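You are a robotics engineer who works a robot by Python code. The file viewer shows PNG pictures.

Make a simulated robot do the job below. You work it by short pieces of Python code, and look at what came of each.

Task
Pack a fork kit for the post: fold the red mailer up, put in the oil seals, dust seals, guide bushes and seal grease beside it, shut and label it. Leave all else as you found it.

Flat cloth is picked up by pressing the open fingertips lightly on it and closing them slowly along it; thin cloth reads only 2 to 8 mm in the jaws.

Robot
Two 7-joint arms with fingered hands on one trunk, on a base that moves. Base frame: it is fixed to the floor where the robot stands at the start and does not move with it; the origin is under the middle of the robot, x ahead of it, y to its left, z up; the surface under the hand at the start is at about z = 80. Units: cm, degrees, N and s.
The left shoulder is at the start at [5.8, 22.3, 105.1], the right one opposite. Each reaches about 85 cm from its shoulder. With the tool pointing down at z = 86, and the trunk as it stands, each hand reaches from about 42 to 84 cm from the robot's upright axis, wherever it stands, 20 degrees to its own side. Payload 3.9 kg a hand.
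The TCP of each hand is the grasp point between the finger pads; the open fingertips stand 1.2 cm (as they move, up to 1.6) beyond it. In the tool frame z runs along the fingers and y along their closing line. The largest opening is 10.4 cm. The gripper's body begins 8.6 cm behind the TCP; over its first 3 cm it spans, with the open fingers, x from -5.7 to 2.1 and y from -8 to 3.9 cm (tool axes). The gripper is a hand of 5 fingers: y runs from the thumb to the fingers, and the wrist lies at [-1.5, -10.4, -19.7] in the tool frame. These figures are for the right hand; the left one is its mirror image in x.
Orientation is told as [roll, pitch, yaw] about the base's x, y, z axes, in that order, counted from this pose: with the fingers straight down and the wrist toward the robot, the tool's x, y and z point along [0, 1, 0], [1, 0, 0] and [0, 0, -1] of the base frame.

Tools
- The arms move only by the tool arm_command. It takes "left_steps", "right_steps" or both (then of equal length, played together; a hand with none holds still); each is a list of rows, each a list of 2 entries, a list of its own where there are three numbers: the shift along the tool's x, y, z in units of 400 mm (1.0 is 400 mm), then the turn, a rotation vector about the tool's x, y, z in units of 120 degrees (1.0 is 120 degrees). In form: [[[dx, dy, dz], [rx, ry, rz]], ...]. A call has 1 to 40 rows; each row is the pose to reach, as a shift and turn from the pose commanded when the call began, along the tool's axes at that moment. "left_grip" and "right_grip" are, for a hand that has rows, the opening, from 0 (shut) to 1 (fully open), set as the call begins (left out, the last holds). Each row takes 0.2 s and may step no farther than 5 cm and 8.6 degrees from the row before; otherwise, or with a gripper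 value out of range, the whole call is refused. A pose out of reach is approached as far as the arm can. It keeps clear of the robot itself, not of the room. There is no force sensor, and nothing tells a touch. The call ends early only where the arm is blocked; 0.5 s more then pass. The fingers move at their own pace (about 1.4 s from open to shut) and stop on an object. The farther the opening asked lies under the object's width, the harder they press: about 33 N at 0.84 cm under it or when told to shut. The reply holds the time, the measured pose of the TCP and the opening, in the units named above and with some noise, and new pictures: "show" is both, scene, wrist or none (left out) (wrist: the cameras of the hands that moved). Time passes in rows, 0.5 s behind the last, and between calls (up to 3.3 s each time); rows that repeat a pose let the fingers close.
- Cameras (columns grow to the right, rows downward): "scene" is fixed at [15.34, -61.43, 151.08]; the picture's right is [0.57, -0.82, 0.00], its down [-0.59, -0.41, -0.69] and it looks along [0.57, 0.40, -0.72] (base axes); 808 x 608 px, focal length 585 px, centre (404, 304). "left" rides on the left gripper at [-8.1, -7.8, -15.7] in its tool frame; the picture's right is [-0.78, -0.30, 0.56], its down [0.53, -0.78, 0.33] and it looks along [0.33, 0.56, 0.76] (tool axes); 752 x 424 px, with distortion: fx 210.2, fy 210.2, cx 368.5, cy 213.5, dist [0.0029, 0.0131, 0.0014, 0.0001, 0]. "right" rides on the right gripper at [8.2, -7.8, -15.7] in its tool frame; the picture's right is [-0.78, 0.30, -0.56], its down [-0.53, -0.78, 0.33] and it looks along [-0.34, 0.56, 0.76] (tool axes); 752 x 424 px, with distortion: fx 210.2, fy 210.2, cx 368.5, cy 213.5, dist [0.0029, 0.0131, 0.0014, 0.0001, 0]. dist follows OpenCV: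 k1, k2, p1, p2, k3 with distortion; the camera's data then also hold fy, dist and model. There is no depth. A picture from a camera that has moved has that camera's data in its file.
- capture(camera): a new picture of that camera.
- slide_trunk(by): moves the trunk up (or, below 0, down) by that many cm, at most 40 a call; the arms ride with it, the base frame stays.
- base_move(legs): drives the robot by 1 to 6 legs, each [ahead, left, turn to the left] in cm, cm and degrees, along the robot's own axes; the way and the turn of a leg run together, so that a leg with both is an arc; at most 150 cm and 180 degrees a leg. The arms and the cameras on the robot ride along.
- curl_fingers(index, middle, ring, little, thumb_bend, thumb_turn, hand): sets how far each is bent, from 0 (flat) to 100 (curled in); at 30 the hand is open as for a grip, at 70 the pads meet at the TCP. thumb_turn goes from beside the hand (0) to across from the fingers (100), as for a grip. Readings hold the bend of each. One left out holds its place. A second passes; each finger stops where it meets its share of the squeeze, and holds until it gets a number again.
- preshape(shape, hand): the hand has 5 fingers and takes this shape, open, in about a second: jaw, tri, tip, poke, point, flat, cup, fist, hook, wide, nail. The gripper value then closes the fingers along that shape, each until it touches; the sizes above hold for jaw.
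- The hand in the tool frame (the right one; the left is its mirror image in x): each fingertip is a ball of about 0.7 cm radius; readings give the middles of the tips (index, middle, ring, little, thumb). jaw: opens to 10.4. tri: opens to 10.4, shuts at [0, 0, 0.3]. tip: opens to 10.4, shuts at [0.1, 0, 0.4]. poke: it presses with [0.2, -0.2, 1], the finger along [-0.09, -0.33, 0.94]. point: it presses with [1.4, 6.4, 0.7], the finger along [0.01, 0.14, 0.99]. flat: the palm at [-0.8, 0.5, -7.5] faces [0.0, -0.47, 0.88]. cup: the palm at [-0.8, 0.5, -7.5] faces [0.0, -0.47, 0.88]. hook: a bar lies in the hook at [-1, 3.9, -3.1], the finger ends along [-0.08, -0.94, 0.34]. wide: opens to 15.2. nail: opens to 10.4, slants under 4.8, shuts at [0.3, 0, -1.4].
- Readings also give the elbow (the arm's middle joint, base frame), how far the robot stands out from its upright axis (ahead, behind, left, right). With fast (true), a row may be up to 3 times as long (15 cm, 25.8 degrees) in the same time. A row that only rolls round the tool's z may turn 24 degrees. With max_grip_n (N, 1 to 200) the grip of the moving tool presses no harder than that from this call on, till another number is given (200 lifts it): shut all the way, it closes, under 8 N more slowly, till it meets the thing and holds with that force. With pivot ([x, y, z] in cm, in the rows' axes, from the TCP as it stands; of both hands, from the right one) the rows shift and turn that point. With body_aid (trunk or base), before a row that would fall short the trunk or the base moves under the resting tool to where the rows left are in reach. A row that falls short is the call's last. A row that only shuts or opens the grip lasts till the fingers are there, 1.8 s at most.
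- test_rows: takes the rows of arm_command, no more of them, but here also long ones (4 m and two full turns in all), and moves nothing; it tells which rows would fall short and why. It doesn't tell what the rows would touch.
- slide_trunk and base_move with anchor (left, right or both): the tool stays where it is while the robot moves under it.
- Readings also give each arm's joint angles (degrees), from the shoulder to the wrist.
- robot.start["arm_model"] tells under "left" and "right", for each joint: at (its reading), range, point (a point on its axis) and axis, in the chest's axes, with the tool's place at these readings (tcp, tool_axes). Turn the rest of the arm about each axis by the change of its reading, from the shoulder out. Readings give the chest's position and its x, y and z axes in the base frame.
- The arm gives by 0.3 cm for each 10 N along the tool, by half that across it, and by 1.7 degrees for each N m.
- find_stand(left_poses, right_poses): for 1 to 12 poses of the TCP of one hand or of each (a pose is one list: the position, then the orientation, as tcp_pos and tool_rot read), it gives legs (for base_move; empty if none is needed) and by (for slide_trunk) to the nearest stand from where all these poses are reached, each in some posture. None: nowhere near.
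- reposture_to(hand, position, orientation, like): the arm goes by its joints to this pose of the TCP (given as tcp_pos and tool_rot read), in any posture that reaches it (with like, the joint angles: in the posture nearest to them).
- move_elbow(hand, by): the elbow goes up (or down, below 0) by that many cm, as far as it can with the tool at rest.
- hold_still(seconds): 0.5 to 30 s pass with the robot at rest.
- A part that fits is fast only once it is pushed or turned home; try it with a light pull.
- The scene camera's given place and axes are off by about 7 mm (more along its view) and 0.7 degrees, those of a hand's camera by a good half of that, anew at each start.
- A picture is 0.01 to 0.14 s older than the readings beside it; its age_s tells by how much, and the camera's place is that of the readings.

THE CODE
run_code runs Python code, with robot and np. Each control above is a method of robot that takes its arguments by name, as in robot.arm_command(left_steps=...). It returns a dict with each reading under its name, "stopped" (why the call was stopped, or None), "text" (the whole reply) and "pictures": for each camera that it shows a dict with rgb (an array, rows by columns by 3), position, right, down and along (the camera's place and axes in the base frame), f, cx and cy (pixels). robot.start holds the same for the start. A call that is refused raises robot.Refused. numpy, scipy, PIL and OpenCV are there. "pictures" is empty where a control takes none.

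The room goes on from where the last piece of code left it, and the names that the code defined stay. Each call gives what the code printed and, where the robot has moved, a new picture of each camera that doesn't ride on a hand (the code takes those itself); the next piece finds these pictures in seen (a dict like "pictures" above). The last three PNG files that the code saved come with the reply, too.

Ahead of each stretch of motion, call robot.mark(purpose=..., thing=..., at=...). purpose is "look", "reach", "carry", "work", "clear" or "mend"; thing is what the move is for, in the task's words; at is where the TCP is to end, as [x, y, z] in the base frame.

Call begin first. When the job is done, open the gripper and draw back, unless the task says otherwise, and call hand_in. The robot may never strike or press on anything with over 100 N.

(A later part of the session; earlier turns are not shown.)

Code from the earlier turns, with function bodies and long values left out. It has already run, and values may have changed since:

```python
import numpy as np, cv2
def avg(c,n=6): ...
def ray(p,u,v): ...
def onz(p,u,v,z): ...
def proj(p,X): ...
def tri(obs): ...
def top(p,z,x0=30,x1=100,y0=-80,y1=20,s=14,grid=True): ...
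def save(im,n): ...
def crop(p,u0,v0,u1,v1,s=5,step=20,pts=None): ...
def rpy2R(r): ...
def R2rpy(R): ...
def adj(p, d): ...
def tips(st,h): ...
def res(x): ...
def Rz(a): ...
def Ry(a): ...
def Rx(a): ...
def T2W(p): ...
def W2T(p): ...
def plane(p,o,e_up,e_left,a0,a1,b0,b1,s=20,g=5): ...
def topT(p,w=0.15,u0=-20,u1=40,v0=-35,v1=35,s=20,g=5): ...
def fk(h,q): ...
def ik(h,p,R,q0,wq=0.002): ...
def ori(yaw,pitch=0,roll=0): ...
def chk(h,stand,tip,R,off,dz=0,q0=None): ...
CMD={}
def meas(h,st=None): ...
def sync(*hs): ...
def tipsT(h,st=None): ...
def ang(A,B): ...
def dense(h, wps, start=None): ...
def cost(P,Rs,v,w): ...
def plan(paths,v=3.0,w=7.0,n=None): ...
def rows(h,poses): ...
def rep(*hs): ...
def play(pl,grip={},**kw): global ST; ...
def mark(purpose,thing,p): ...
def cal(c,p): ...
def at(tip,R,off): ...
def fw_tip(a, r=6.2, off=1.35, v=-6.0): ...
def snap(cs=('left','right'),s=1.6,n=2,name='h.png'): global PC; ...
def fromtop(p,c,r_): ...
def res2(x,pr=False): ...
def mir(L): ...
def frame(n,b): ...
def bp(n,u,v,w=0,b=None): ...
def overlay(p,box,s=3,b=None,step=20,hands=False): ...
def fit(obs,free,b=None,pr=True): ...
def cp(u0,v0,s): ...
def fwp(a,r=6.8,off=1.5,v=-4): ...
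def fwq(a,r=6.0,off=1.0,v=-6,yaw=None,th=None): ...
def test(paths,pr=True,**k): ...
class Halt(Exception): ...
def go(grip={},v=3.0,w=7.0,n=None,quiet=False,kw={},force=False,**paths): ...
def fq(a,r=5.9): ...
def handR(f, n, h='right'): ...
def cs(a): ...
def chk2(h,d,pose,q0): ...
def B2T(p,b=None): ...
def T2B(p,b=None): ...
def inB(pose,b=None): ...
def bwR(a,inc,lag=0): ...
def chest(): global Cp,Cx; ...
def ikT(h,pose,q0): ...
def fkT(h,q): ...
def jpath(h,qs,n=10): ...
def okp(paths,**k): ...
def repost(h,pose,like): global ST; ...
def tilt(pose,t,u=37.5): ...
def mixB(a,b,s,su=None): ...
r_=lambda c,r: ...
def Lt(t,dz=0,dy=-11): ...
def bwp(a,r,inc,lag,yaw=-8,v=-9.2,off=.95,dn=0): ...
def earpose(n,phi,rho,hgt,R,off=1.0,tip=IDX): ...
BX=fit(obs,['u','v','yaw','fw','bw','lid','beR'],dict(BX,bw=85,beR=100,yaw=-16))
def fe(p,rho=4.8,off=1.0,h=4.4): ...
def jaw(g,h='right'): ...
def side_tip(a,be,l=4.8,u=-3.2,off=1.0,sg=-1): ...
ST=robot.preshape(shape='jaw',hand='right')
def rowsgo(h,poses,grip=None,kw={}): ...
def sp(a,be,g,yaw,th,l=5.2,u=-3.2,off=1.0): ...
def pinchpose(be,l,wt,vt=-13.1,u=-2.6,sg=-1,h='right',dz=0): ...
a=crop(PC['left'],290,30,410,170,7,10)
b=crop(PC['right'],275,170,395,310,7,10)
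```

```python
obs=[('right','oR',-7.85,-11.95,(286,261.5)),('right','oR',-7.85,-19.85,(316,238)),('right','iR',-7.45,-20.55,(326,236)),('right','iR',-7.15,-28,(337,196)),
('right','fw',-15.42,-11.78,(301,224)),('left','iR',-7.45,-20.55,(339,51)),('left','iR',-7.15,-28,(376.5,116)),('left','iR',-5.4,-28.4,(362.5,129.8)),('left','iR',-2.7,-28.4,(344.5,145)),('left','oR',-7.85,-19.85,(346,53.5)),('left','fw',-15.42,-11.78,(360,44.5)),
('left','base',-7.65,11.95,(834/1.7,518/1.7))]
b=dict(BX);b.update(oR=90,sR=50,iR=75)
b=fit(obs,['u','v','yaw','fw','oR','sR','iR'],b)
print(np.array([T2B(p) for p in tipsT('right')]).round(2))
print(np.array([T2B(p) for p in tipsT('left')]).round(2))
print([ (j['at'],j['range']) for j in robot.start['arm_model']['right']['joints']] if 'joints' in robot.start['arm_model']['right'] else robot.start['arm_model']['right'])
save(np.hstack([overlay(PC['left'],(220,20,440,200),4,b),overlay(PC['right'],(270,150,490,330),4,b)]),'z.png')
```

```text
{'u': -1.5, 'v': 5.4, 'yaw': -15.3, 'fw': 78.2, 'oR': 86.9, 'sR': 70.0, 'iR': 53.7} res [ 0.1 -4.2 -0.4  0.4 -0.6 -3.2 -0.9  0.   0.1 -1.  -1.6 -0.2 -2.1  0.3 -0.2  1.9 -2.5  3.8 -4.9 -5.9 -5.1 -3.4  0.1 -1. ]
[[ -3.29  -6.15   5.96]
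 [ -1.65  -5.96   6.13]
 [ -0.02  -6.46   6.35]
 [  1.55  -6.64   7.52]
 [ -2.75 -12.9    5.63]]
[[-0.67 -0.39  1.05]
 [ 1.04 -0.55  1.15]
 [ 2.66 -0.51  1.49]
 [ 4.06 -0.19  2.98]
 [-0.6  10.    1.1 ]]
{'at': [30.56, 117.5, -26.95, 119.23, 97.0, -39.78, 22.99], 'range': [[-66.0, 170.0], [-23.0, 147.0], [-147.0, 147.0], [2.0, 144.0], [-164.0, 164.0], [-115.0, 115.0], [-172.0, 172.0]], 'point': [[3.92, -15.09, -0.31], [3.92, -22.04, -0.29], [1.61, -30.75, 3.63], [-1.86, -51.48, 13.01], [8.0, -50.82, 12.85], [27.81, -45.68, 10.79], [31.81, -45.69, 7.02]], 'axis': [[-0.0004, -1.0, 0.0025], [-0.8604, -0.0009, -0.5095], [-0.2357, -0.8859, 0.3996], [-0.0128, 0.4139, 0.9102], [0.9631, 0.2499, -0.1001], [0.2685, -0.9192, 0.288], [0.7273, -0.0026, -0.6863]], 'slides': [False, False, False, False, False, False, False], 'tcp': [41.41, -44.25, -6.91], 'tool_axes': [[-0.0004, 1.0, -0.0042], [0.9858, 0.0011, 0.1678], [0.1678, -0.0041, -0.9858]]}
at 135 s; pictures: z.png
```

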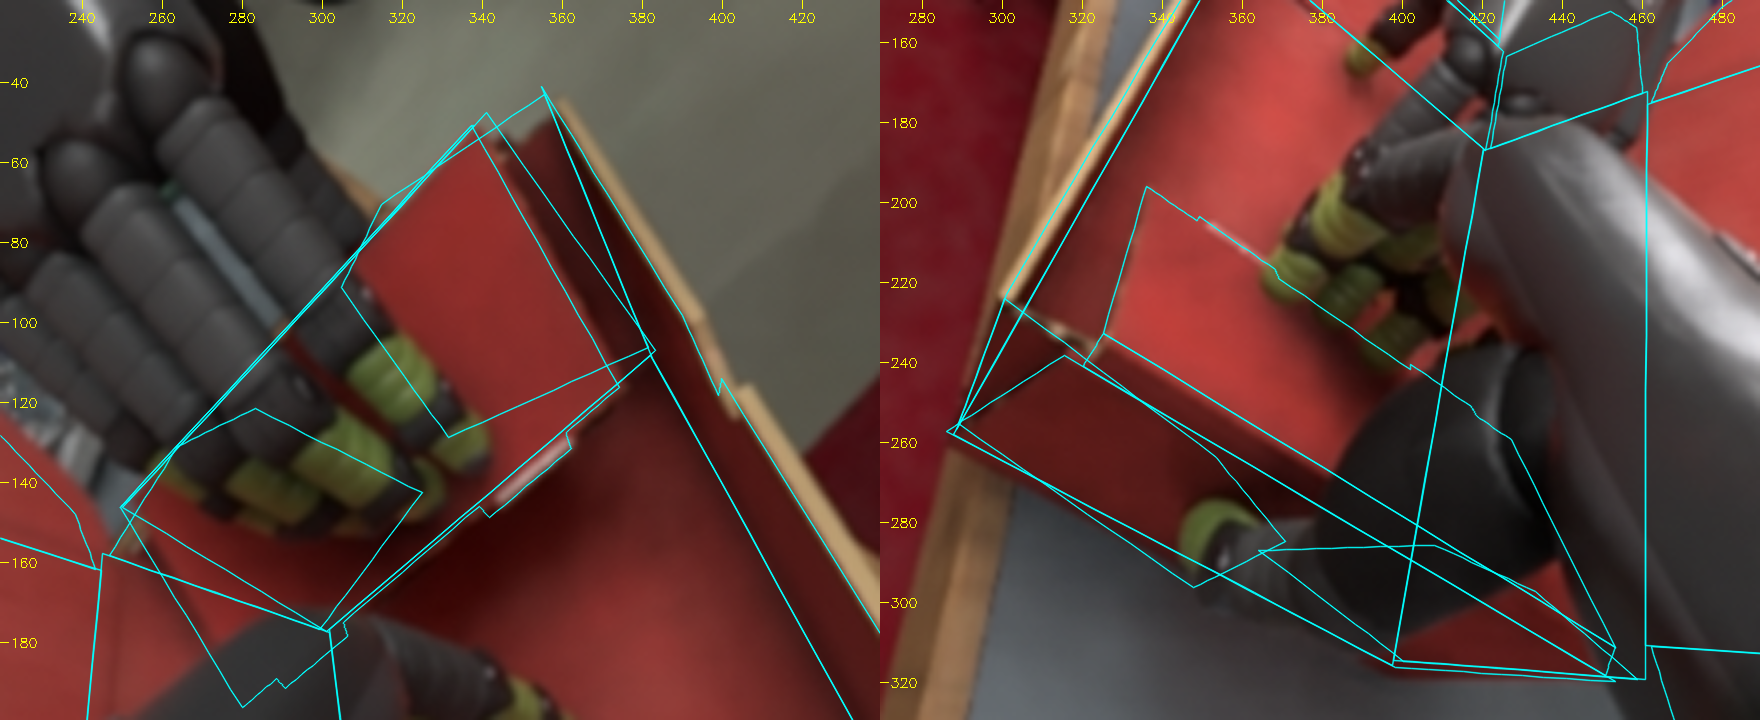

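```python
p1,g1,t1=pinchpose(143,5.6,4.2,vt=-13.0)
print(T2B(p1[0]),g1,t1,T2B(CMD['right'][0]))
mark('work','red mailer: roll the right inner wall in',p1[0])
go(right=[p1],grip={'right':g1},n=5,kw={'max_grip_n':10})
print(np.array([T2B(p) for p in tipsT('right')]).round(2))
snap()
```

```text
[ -2.6  -10.02   4.59] 0.42694602096072004 -2.643163448012805 [ -2.6  -10.53   4.92]
right tcp [-6.65 -3.45  5.96] rpy [-0.7 -4.5 74.7] err [0.15 0.43 1.37] 2.0 open 5.51 q [ 116   24 -145  108   -8    4  104] elbow [-18. -34.  46.]
[[ -3.17  -5.91   5.93]
 [ -1.51  -5.62   6.11]
 [  0.1   -6.18   6.25]
 [  1.67  -6.28   7.44]
 [ -2.51 -12.54   5.46]]
at 137 s; pictures: scene, h.png
```

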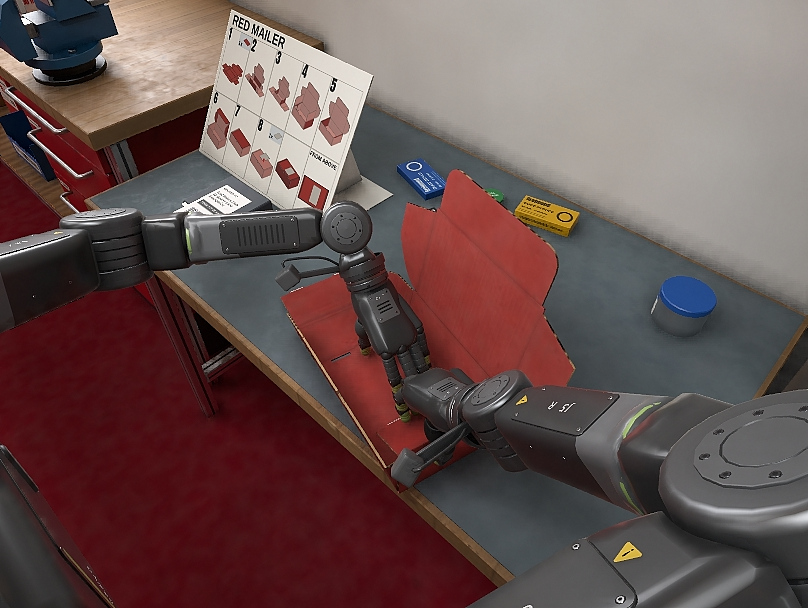

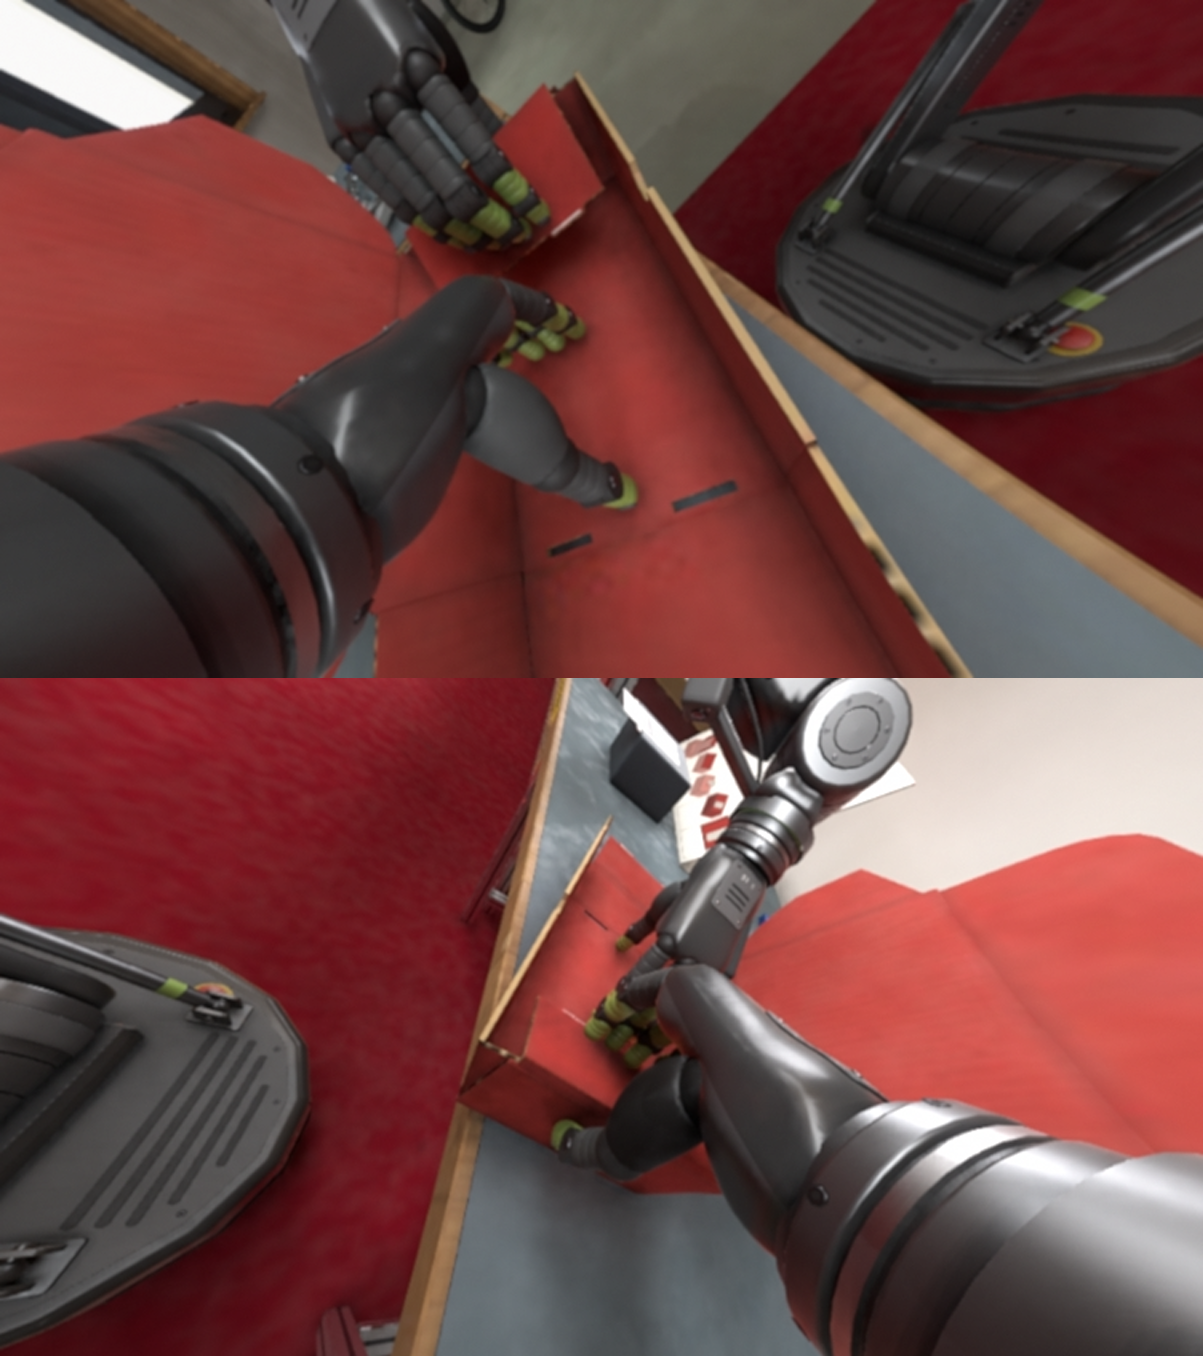

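```python
p1,g1,t1=pinchpose(108,5.7,5.45,vt=-12.8,u=-2.55)
print(T2B(p1[0]),g1,t1)
mark('mend','red mailer: ease the right inner wall off the corner flaps',p1[0])
go(right=[p1],grip={'right':g1},n=3,kw={'max_grip_n':14})
print(np.array([T2B(p) for p in tipsT('right')]).round(2))
gL=.5;IL=jaw(gL,'left')[0]
Rw=ori(0,0,-55);zt=Rw[:,2]
tipA=np.array([12.9,14.2,17.5])
W=[inB((np.array([-1.5,7.5,8.]),ori(-84,0,-3))),inB((np.array([1.5,18,17.]),ori(-45,0,-22))),inB(at(tipA-7*zt+[-3.5,.8,0],ori(-8,0,-50),IL)),inB(at(tipA-5.5*zt+[.2,0,0],Rw,IL)),inB(at(tipA,Rw,IL))]
pl=plan(dict(left=W),v=4,w=8)['left']
for p,R in pl:
    print(T2B(p+R@IL).round(1),T2B(p+R@np.array([4.3,3.4,-1.5])).round(1),T2B(p+R@np.array([1.5,-10.4,-19.7])).round(0))
test(dict(left=W),v=4,w=8)
snap()
```

```text
[-2.55 -9.25  6.84] 0.5824687185729449 -17.63024910003809
right tcp [-6.6  -2.97  6.62] rpy [ -0.1 -17.6  74.6] err [-0.04  0.19 -0.22] 0.2 open 6.3 q [ 103   39 -131  109  -13    5   96] elbow [-20. -41.  39.]
[[ -3.23  -5.27   7.38]
 [ -1.56  -5.45   7.35]
 [  0.12  -5.56   7.72]
 [  1.68  -5.7    9.02]
 [ -2.6  -12.73   5.18]]
[-1.2  2.1  2.3] [3.8 2.2 4.1] [ 0. 16. 22.]
[-1.6  3.4  6. ] [3.4 3.7 7.7] [ 0. 17. 26.]
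[-1.7  5.1  8.9] [ 3.3  5.8 10.4] [-0. 19. 29.]
[-1.2  7.1 11.1] [ 3.8  8.5 12.3] [-1. 22. 30.]
[-0.3  9.4 12.9] [ 4.5 11.4 13.8] [-0. 25. 32.]
[ 0.9 11.7 14.5] [ 5.4 14.3 15. ] [-0. 28. 33.]
[ 2.2 13.8 15.8] [ 6.4 16.9 16. ] [ 0. 30. 34.]
[ 3.3 15.2 16.9] [ 7.1 18.9 16.8] [ 0. 32. 35.]
[ 4.3 16.3 18.1] [ 7.7 20.3 17.5] [ 0. 34. 35.]
[ 5.2 17.4 19.2] [ 8.1 21.6 18.2] [-0. 35. 35.]
[ 6.1 18.3 20.2] [ 8.5 22.8 18.8] [-1. 37. 34.]
[ 7.1 19.2 20.9] [ 8.9 23.8 19.1] [-1. 38. 34.]
[ 8.2 20.1 21.4] [ 9.5 24.7 19.2] [-2. 39. 34.]
[ 9.8 20.8 21.5] [10.5 25.3 18.9] [-2. 39. 33.]
[12.9 19.  20.8] [13.1 23.4 17.9] [-0. 37. 31.]
[13.4 15.8 18.8] [13.6 20.2 15.9] [-0. 33. 29.]
[12.9 14.2 17.5] [13.  18.6 14.6] [-1. 32. 27.]
17 rows: every row is in reach
at 138 s; pictures: scene, h.png
```

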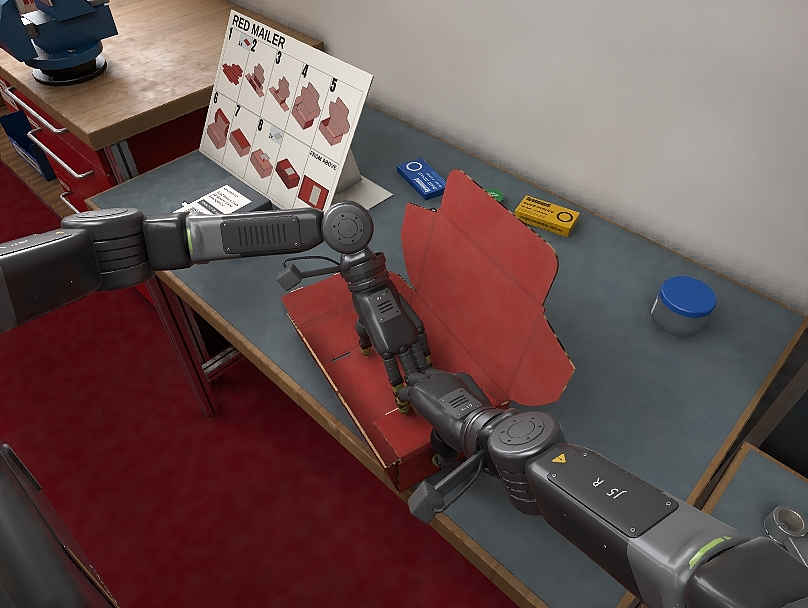

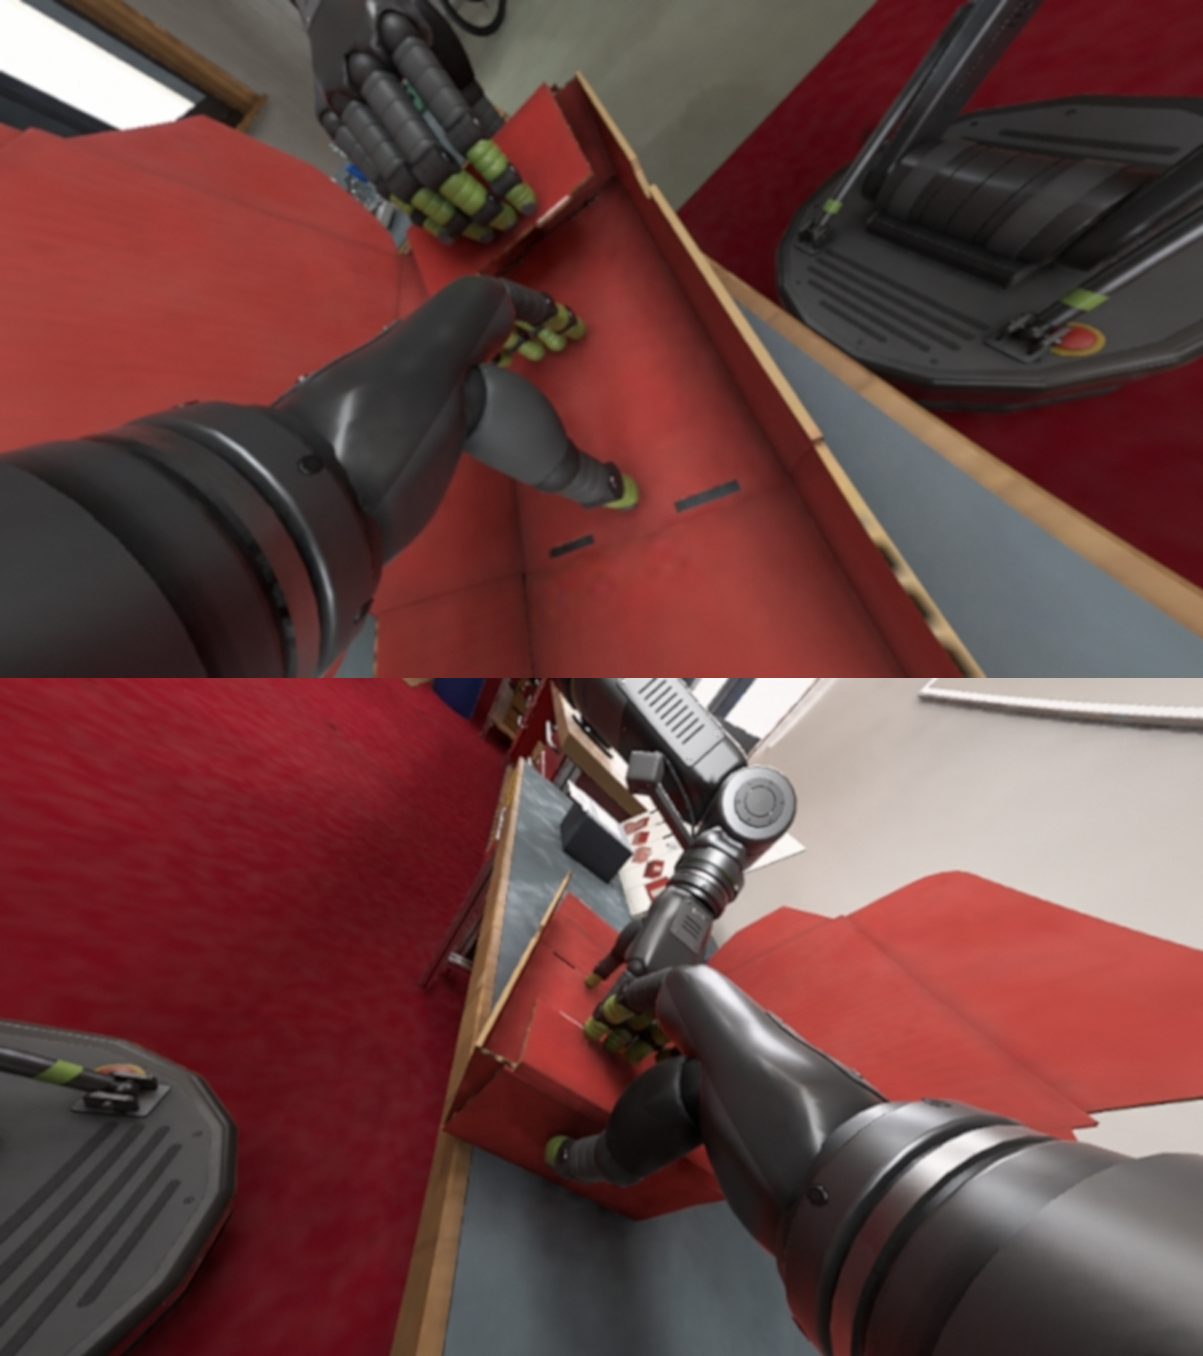

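```python
b=dict(BX);b.update(oR=90,sR=50,iR=60)
save(np.hstack([overlay(PC['scene'],(270,150,600,510),2.6,b),overlay(PC['right'],(270,90,700,450-26),2.6*360/334,b)[:936]]) if False else overlay(PC['scene'],(270,150,600,510),3,b),'z.png')
save(overlay(PC['right'],(260,90,752,370),3,b),'z2.png')
```

```text
at 138 s; pictures: z.png, z2.png
```

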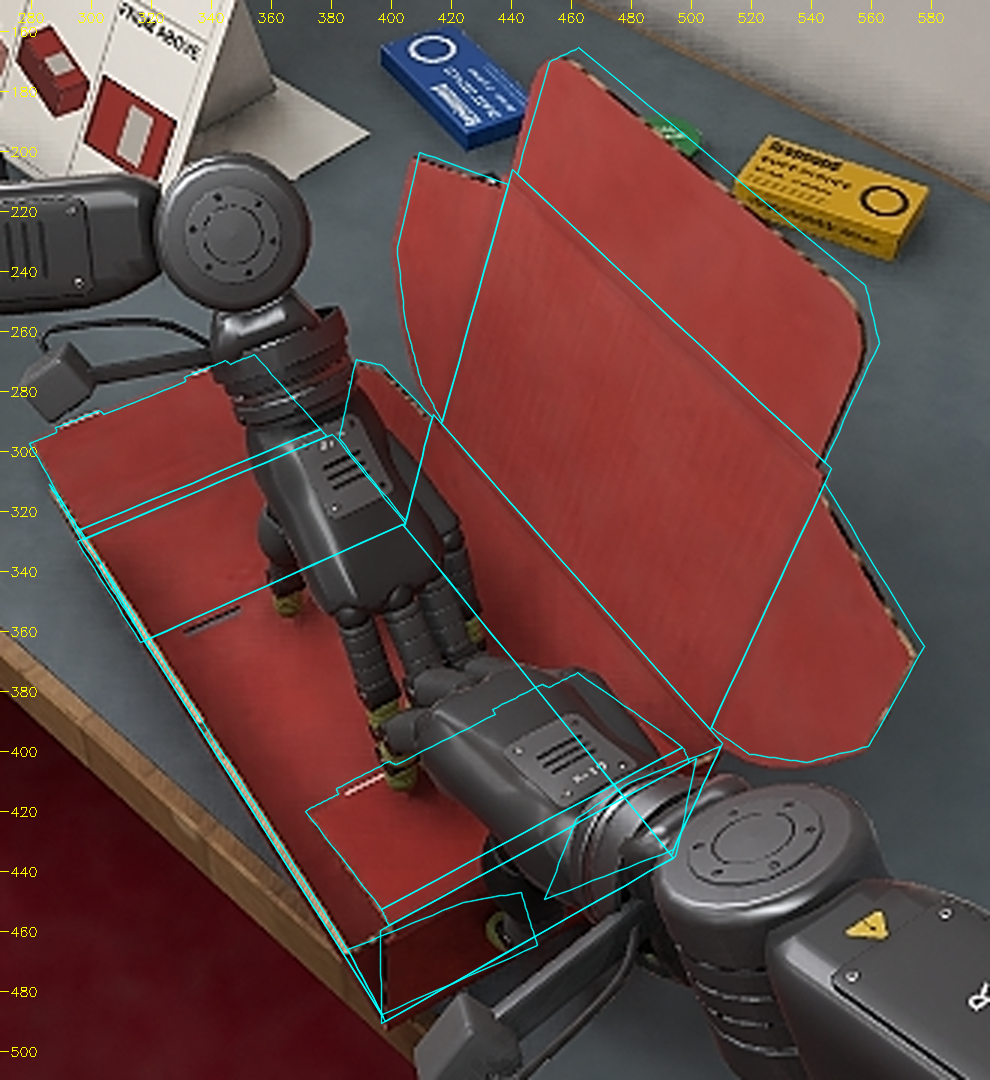

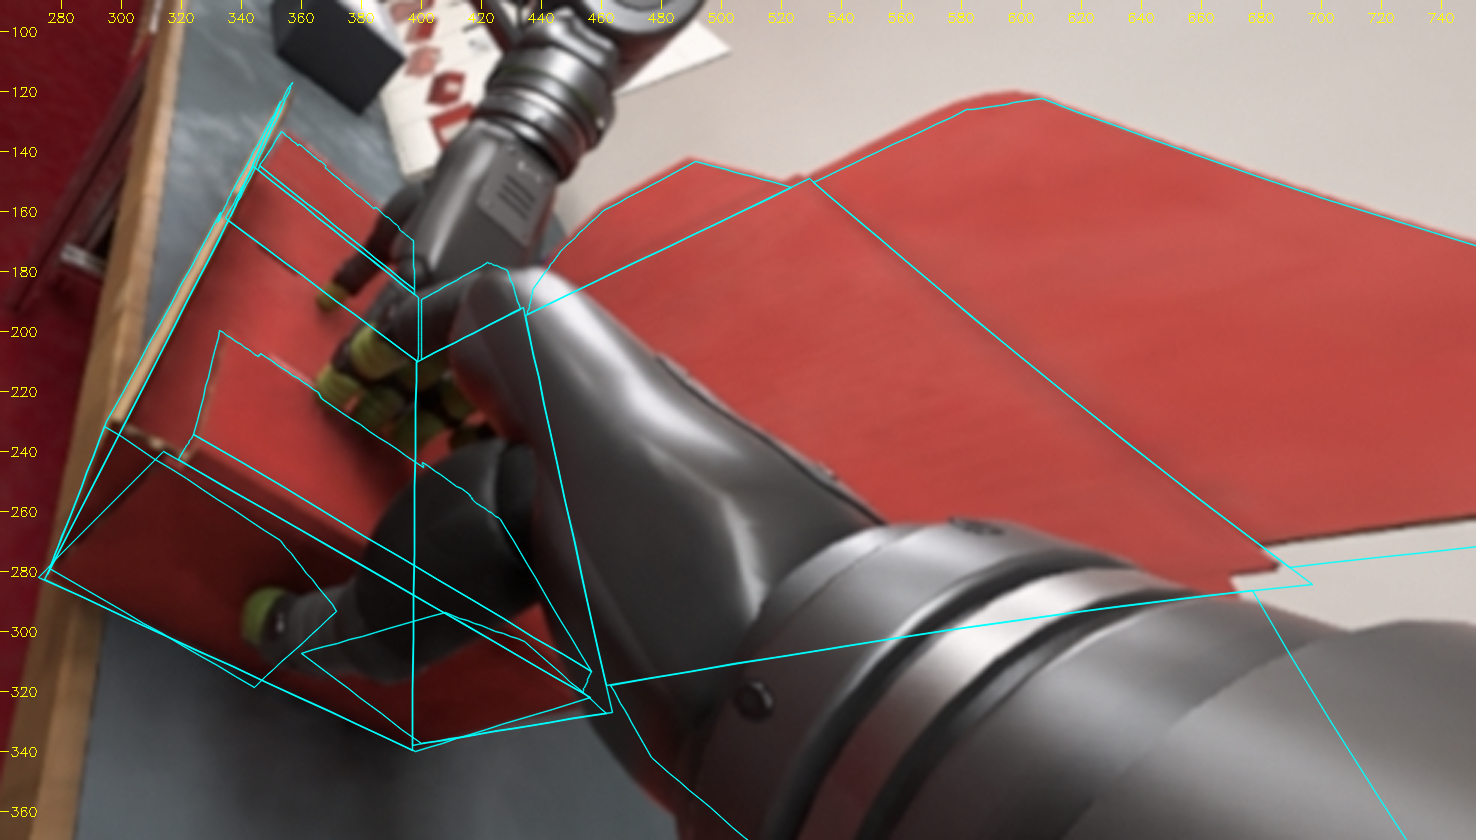

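```python
mark('reach','red mailer: lid wing, to draw the back wall upright',W[-1][0])
go(left=W,grip={'left':gL},v=4,w=8)
tipB=np.array([6.7,14.2,17.9]);PB=inB(at(tipB,Rw,IL))
mark('work','red mailer: draw the back wall upright',PB[0])
go(left=[PB],n=5)
rep('right')
snap()
```

```text
left tcp [11.4  17.1  17.27] rpy [-54.9   0.1 -15.4] err [-0.17  0.23  0.04] 0.2 open 5.11 q [ 64  41 -53  66 114 -56   7] elbow [-24.  43.  25.]
left tcp [ 5.69 18.71 17.64] rpy [-54.9   0.1 -15.4] err [0.1  0.2  0.01] 0.2 open 5.15 q [ 59  52 -53  83 116 -51  12] elbow [-29.  48.  25.]
right tcp [-6.55 -2.96  6.58] rpy [  0.1 -17.6  74.6] err [ 0.01  0.2  -0.26] 0.1 open 4.56 q [ 103   39 -131  110  -13    5   96] elbow [-20. -41.  39.]
at 144 s; pictures: scene, h.png
```

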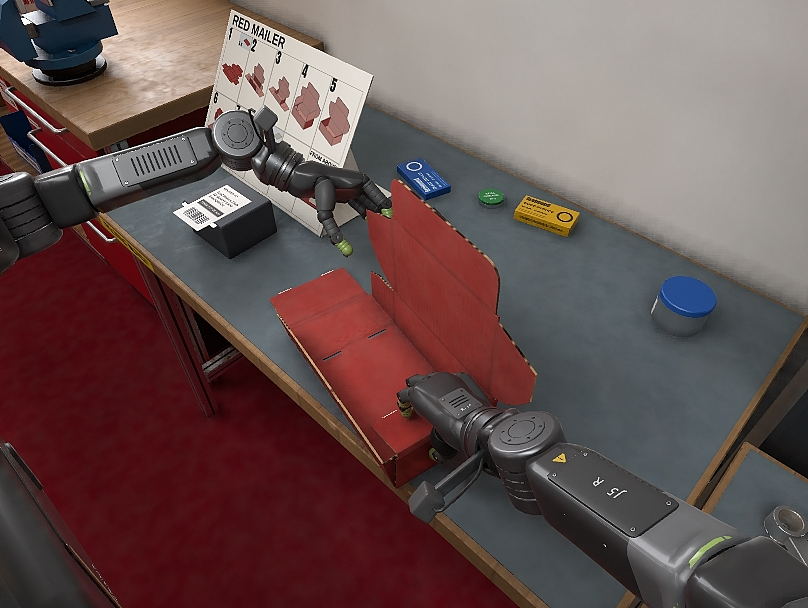

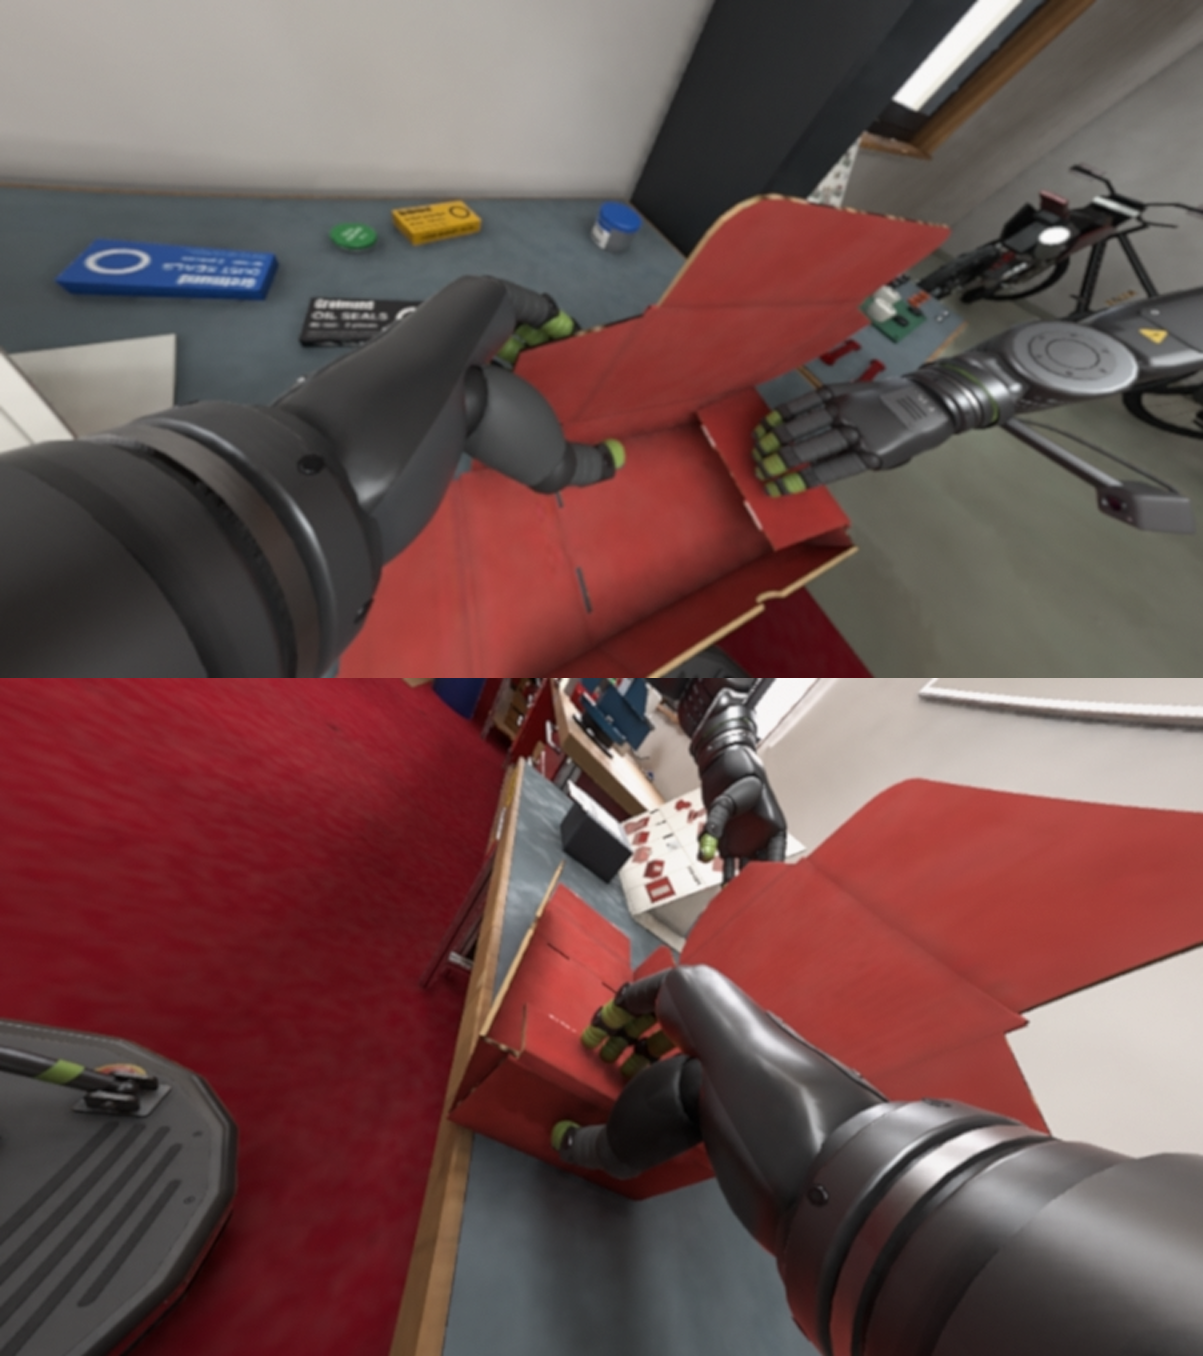

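```python
snap((),n=4)
save(crop(PC['scene'],260,160,560,500,3,10),'z.png')
save(np.hstack([crop(PC['left'],330,220,560,424,4,10),crop(PC['right'],270,100,474,304,4,10)]),'z2.png')
print(np.array([T2B(p) for p in tipsT('right')]).round(2), ST['right_bend'])
```

```text
[[ -3.16  -5.98   7.19]
 [ -1.53  -6.13   7.07]
 [  0.14  -6.67   7.32]
 [  1.65  -6.79   8.5 ]
 [ -2.57 -12.     5.34]] [52.0, 52.0, 57.0, 56.0, 53.0, 100.0]
at 144 s; pictures: z.png, z2.png
```

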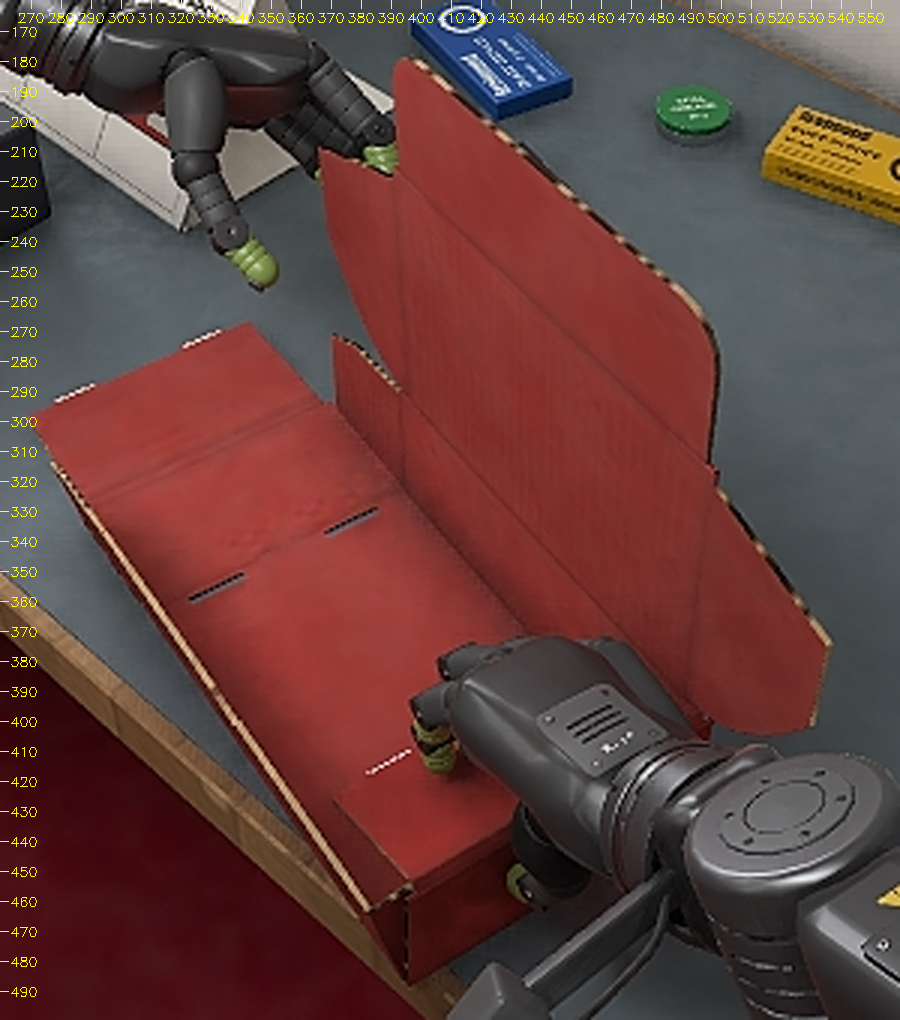

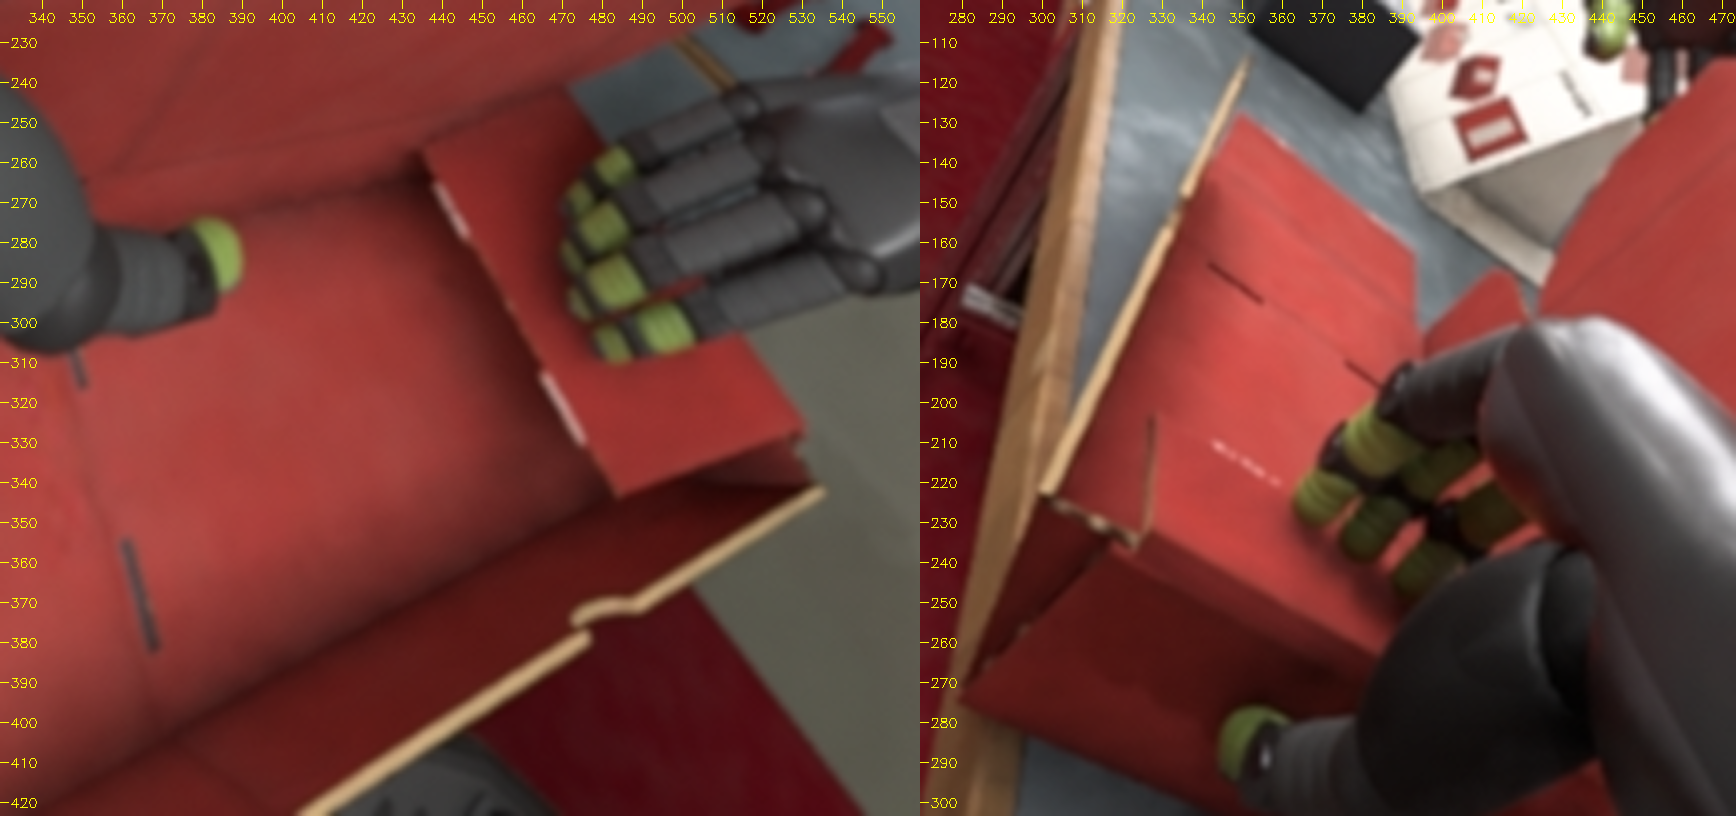

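```python
S=lambda x,y:(260+x/3-.5,160+y/3-.5)
Lc=lambda x,y:(330+x/4-.5,220+y/4-.5)
Rc=lambda x,y:(270+(x-920)/4-.5,100+y/4-.5)
obs=[('scene','iL',-7.15,28,S(31,415)),('scene','iL',7.1,28,S(251,322)),('scene','base',-4.1,11.45,S(217,588)),('scene','base',4.1,11.45,S(351,522)),('scene','base',7.65,11.95,S(404,490)),
('scene','oR',-7.85,-11.95,S(408,985)),('scene','fw',-15.42,-11.78,S(365,912)),('scene','bw',15.45,11.78,S(400,391)),('scene','wiL',27.25,17.75,S(320,152)),('scene','wiR',27.25,-17.75,S(830,641)),('scene','lid',30.35,-10.95,S(717,470)),('scene','iR',-7.45,-20.55,S(411,891)),('scene','iR',-7.15,-28,S(333,795)),
('left','base',-4.1,11.45,Lc(140,596)),('left','fw',-15.42,-11.78,Lc(823,490)),('left','iR',-7.45,-20.55,Lc(808,425)),('left','iR',-7.15,-28,Lc(617,497)),('left','iR',7.1,-28,Lc(422,153)),('left','base',-7.65,11.95,Lc(172,738)),
('right','oR',-7.85,-11.95,Rc(960,700)),('right','fw',-15.42,-11.78,Rc(1047,488)),('right','iR',-7.45,-20.55,Rc(1146,528)),('right','iR',-7.15,-28,Rc(1154,416)),('right','base',-4.1,11.45,Rc(1236,283)),('right','iL',-7.15,28,Rc(1241,115)),('right','iL',7.1,28,Rc(1414,254))]
b=dict(BX);b.update(oR=90,sR=50,iR=60,bw=90)
b=fit(obs,['u','v','w','yaw','pitch','roll','fw','bw','lid','oR','sR','iR'],b)
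save(np.hstack([overlay(PC['scene'],(260,160,560,500),2.6,b),overlay(PC['left'],(300,84,600,424),2.6,b)]),'z.png')
```

```text
{'u': -2.0, 'v': 6.0, 'w': 0.2, 'yaw': -13.1, 'pitch': 1.0, 'roll': -0.2, 'fw': 77.2, 'bw': 94.1, 'lid': -1.5, 'oR': 85.7, 'sR': 84.9, 'iR': 35.0} res [-0.7  0.3  0.3  0.6  0.5 -0.8  1.5 -0.5  0.9 -0.6 -1.3 -1.6  1.4 -2.7 -0.2 -0.2  0.7 -2.9 -0.3  0.4 -0.6 -0.5  0.1 -5.  -0.3  0.   0.2  0.7  4.3
  0.5 -0.1  1.1  0.9  0.7 -1.  -0.7 -2.   1.7 -2.7  1.1 -0.6  1.3  0.6  2.4 -0.2  0.2  0.3  0.8 -0.6 -0.4  0.   1.5]
at 144 s; pictures: z.png
```

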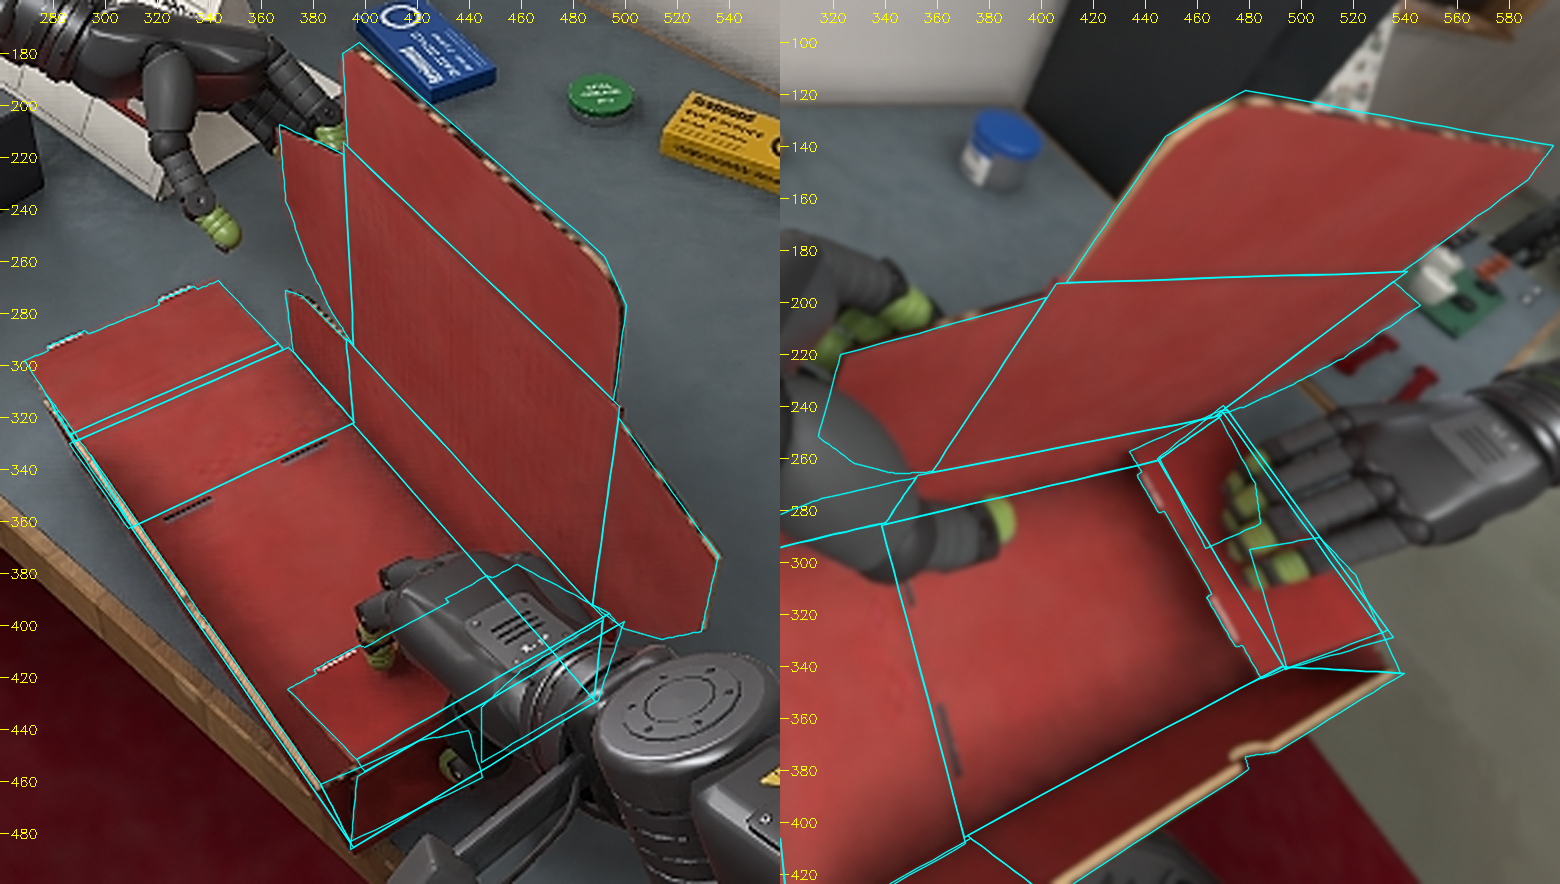

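```python
BX.update(u=-2.0,v=6.0,yaw=-13.1,bw=93,lid=-1,oR=87,sR=70,iR=48,fw=77.5)
p0,R0_=CMD['left'];zt=R0_[:,2];eu=Rz(BX['yaw'])@np.array([1,0,0.])
W=[(p0+1.2*eu-1.5*zt,R0_),(p0+1.0*eu-6.8*zt,R0_),inB((np.array([-2,19,20.]),ori(0,-4,-38))),inB((np.array([-9.5,7,15.]),ori(0,-10,-12))),inB((np.array([-9.6,2.4,9.5]),ori(0,-11,-1))),inB((np.array([-8.9,2.2,5.6]),ori(0,-11,0)))]
pl=plan(dict(left=W),v=4,w=8)['left']
for p,R in pl:
    print(T2B(p+R@IL).round(1),T2B(p+R@np.array([2.8,3.4,0])).round(1),T2B(p+R@jaw(gL,'left')[2]).round(1),T2B(p+R@np.array([1.5,-10.4,-19.7])).round(0))
test(dict(left=W),v=4,w=8)
```

```text
[ 9.1 14.5 18.9] [ 9.3 16.8 16.3] [ 2.5 15.2 18.5] [-4. 33. 29.]
[ 9.1 17.6 21.2] [ 9.4 19.9 18.7] [ 2.5 18.3 20.8] [-4. 36. 31.]
[ 7.6 19.  21.6] [ 7.8 21.5 19.2] [ 1.  19.7 21.1] [-6. 36. 33.]
[ 3.8 18.7 20.9] [ 4.  21.5 18.9] [-2.8 19.3 20.3] [-10.  34.  33.]
[ 0.2 17.9 20. ] [ 0.5 20.9 18.3] [-6.3 18.5 19.2] [-15.  31.  34.]
[-2.5 15.3 19. ] [-2.2 18.5 17.7] [-9.  15.8 18.1] [-18.  27.  34.]
[-4.4 12.  17.9] [-4.1 15.3 17. ] [-10.9  12.6  16.9] [-20.  22.  34.]
[-5.7  8.6 16.6] [-5.5 12.  16. ] [-12.3   9.2  15.5] [-22.  16.  33.]
[-6.3  5.3 14.5] [-6.2  8.8 14.4] [-12.9   6.   13.4] [-23.  11.  31.]
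[-6.4  2.6 11.7] [-6.3  6.1 11.8] [-12.9   3.2  10.5] [-23.   6.  29.]
[-6.1  1.6  8. ] [-6.   5.   8.3] [-12.6   2.2   6.8] [-23.   4.  25.]
[-5.6  1.6  5.8] [-5.6  5.   6.2] [-12.2   2.2   4.7] [-23.   4.  23.]
12 rows: every row is in reach
at 144 s; pictures: scene
```

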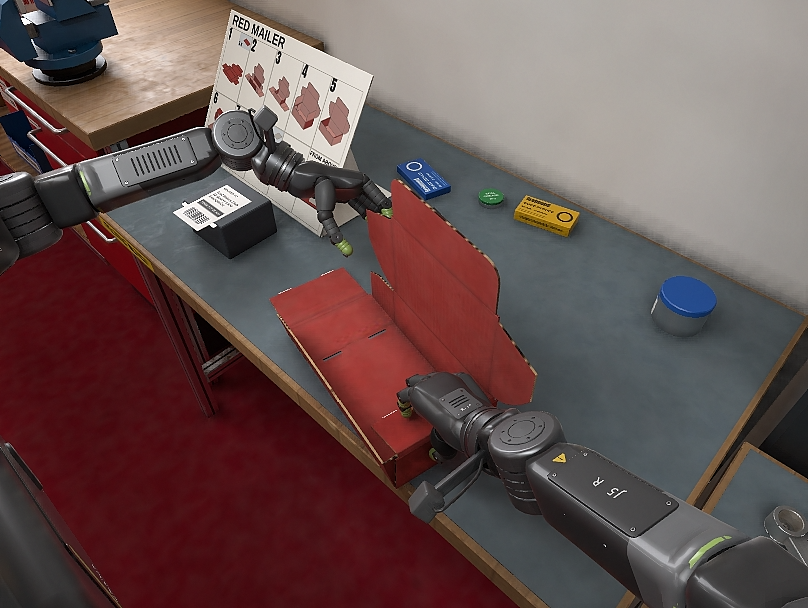

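```python
mark('reach','red mailer: front wall',W[-1][0])
go(left=W,v=4,w=8)
rep('right')
snap()
```

```text
left tcp [-10.38  10.27   5.6 ] rpy [  0.6 -10.9 -13.3] err [-0.21  0.11 -0.  ] 0.6 open 5.12 q [ 52  45 -78 135  12 -82  72] elbow [-28.  45.  20.]
right tcp [-6.56 -3.01  6.62] rpy [  0.1 -17.6  74.6] err [-0.    0.15 -0.22] 0.1 open 4.45 q [ 103   39 -131  109  -13    5   96] elbow [-20. -41.  39.]
at 147 s; pictures: scene, h.png
```

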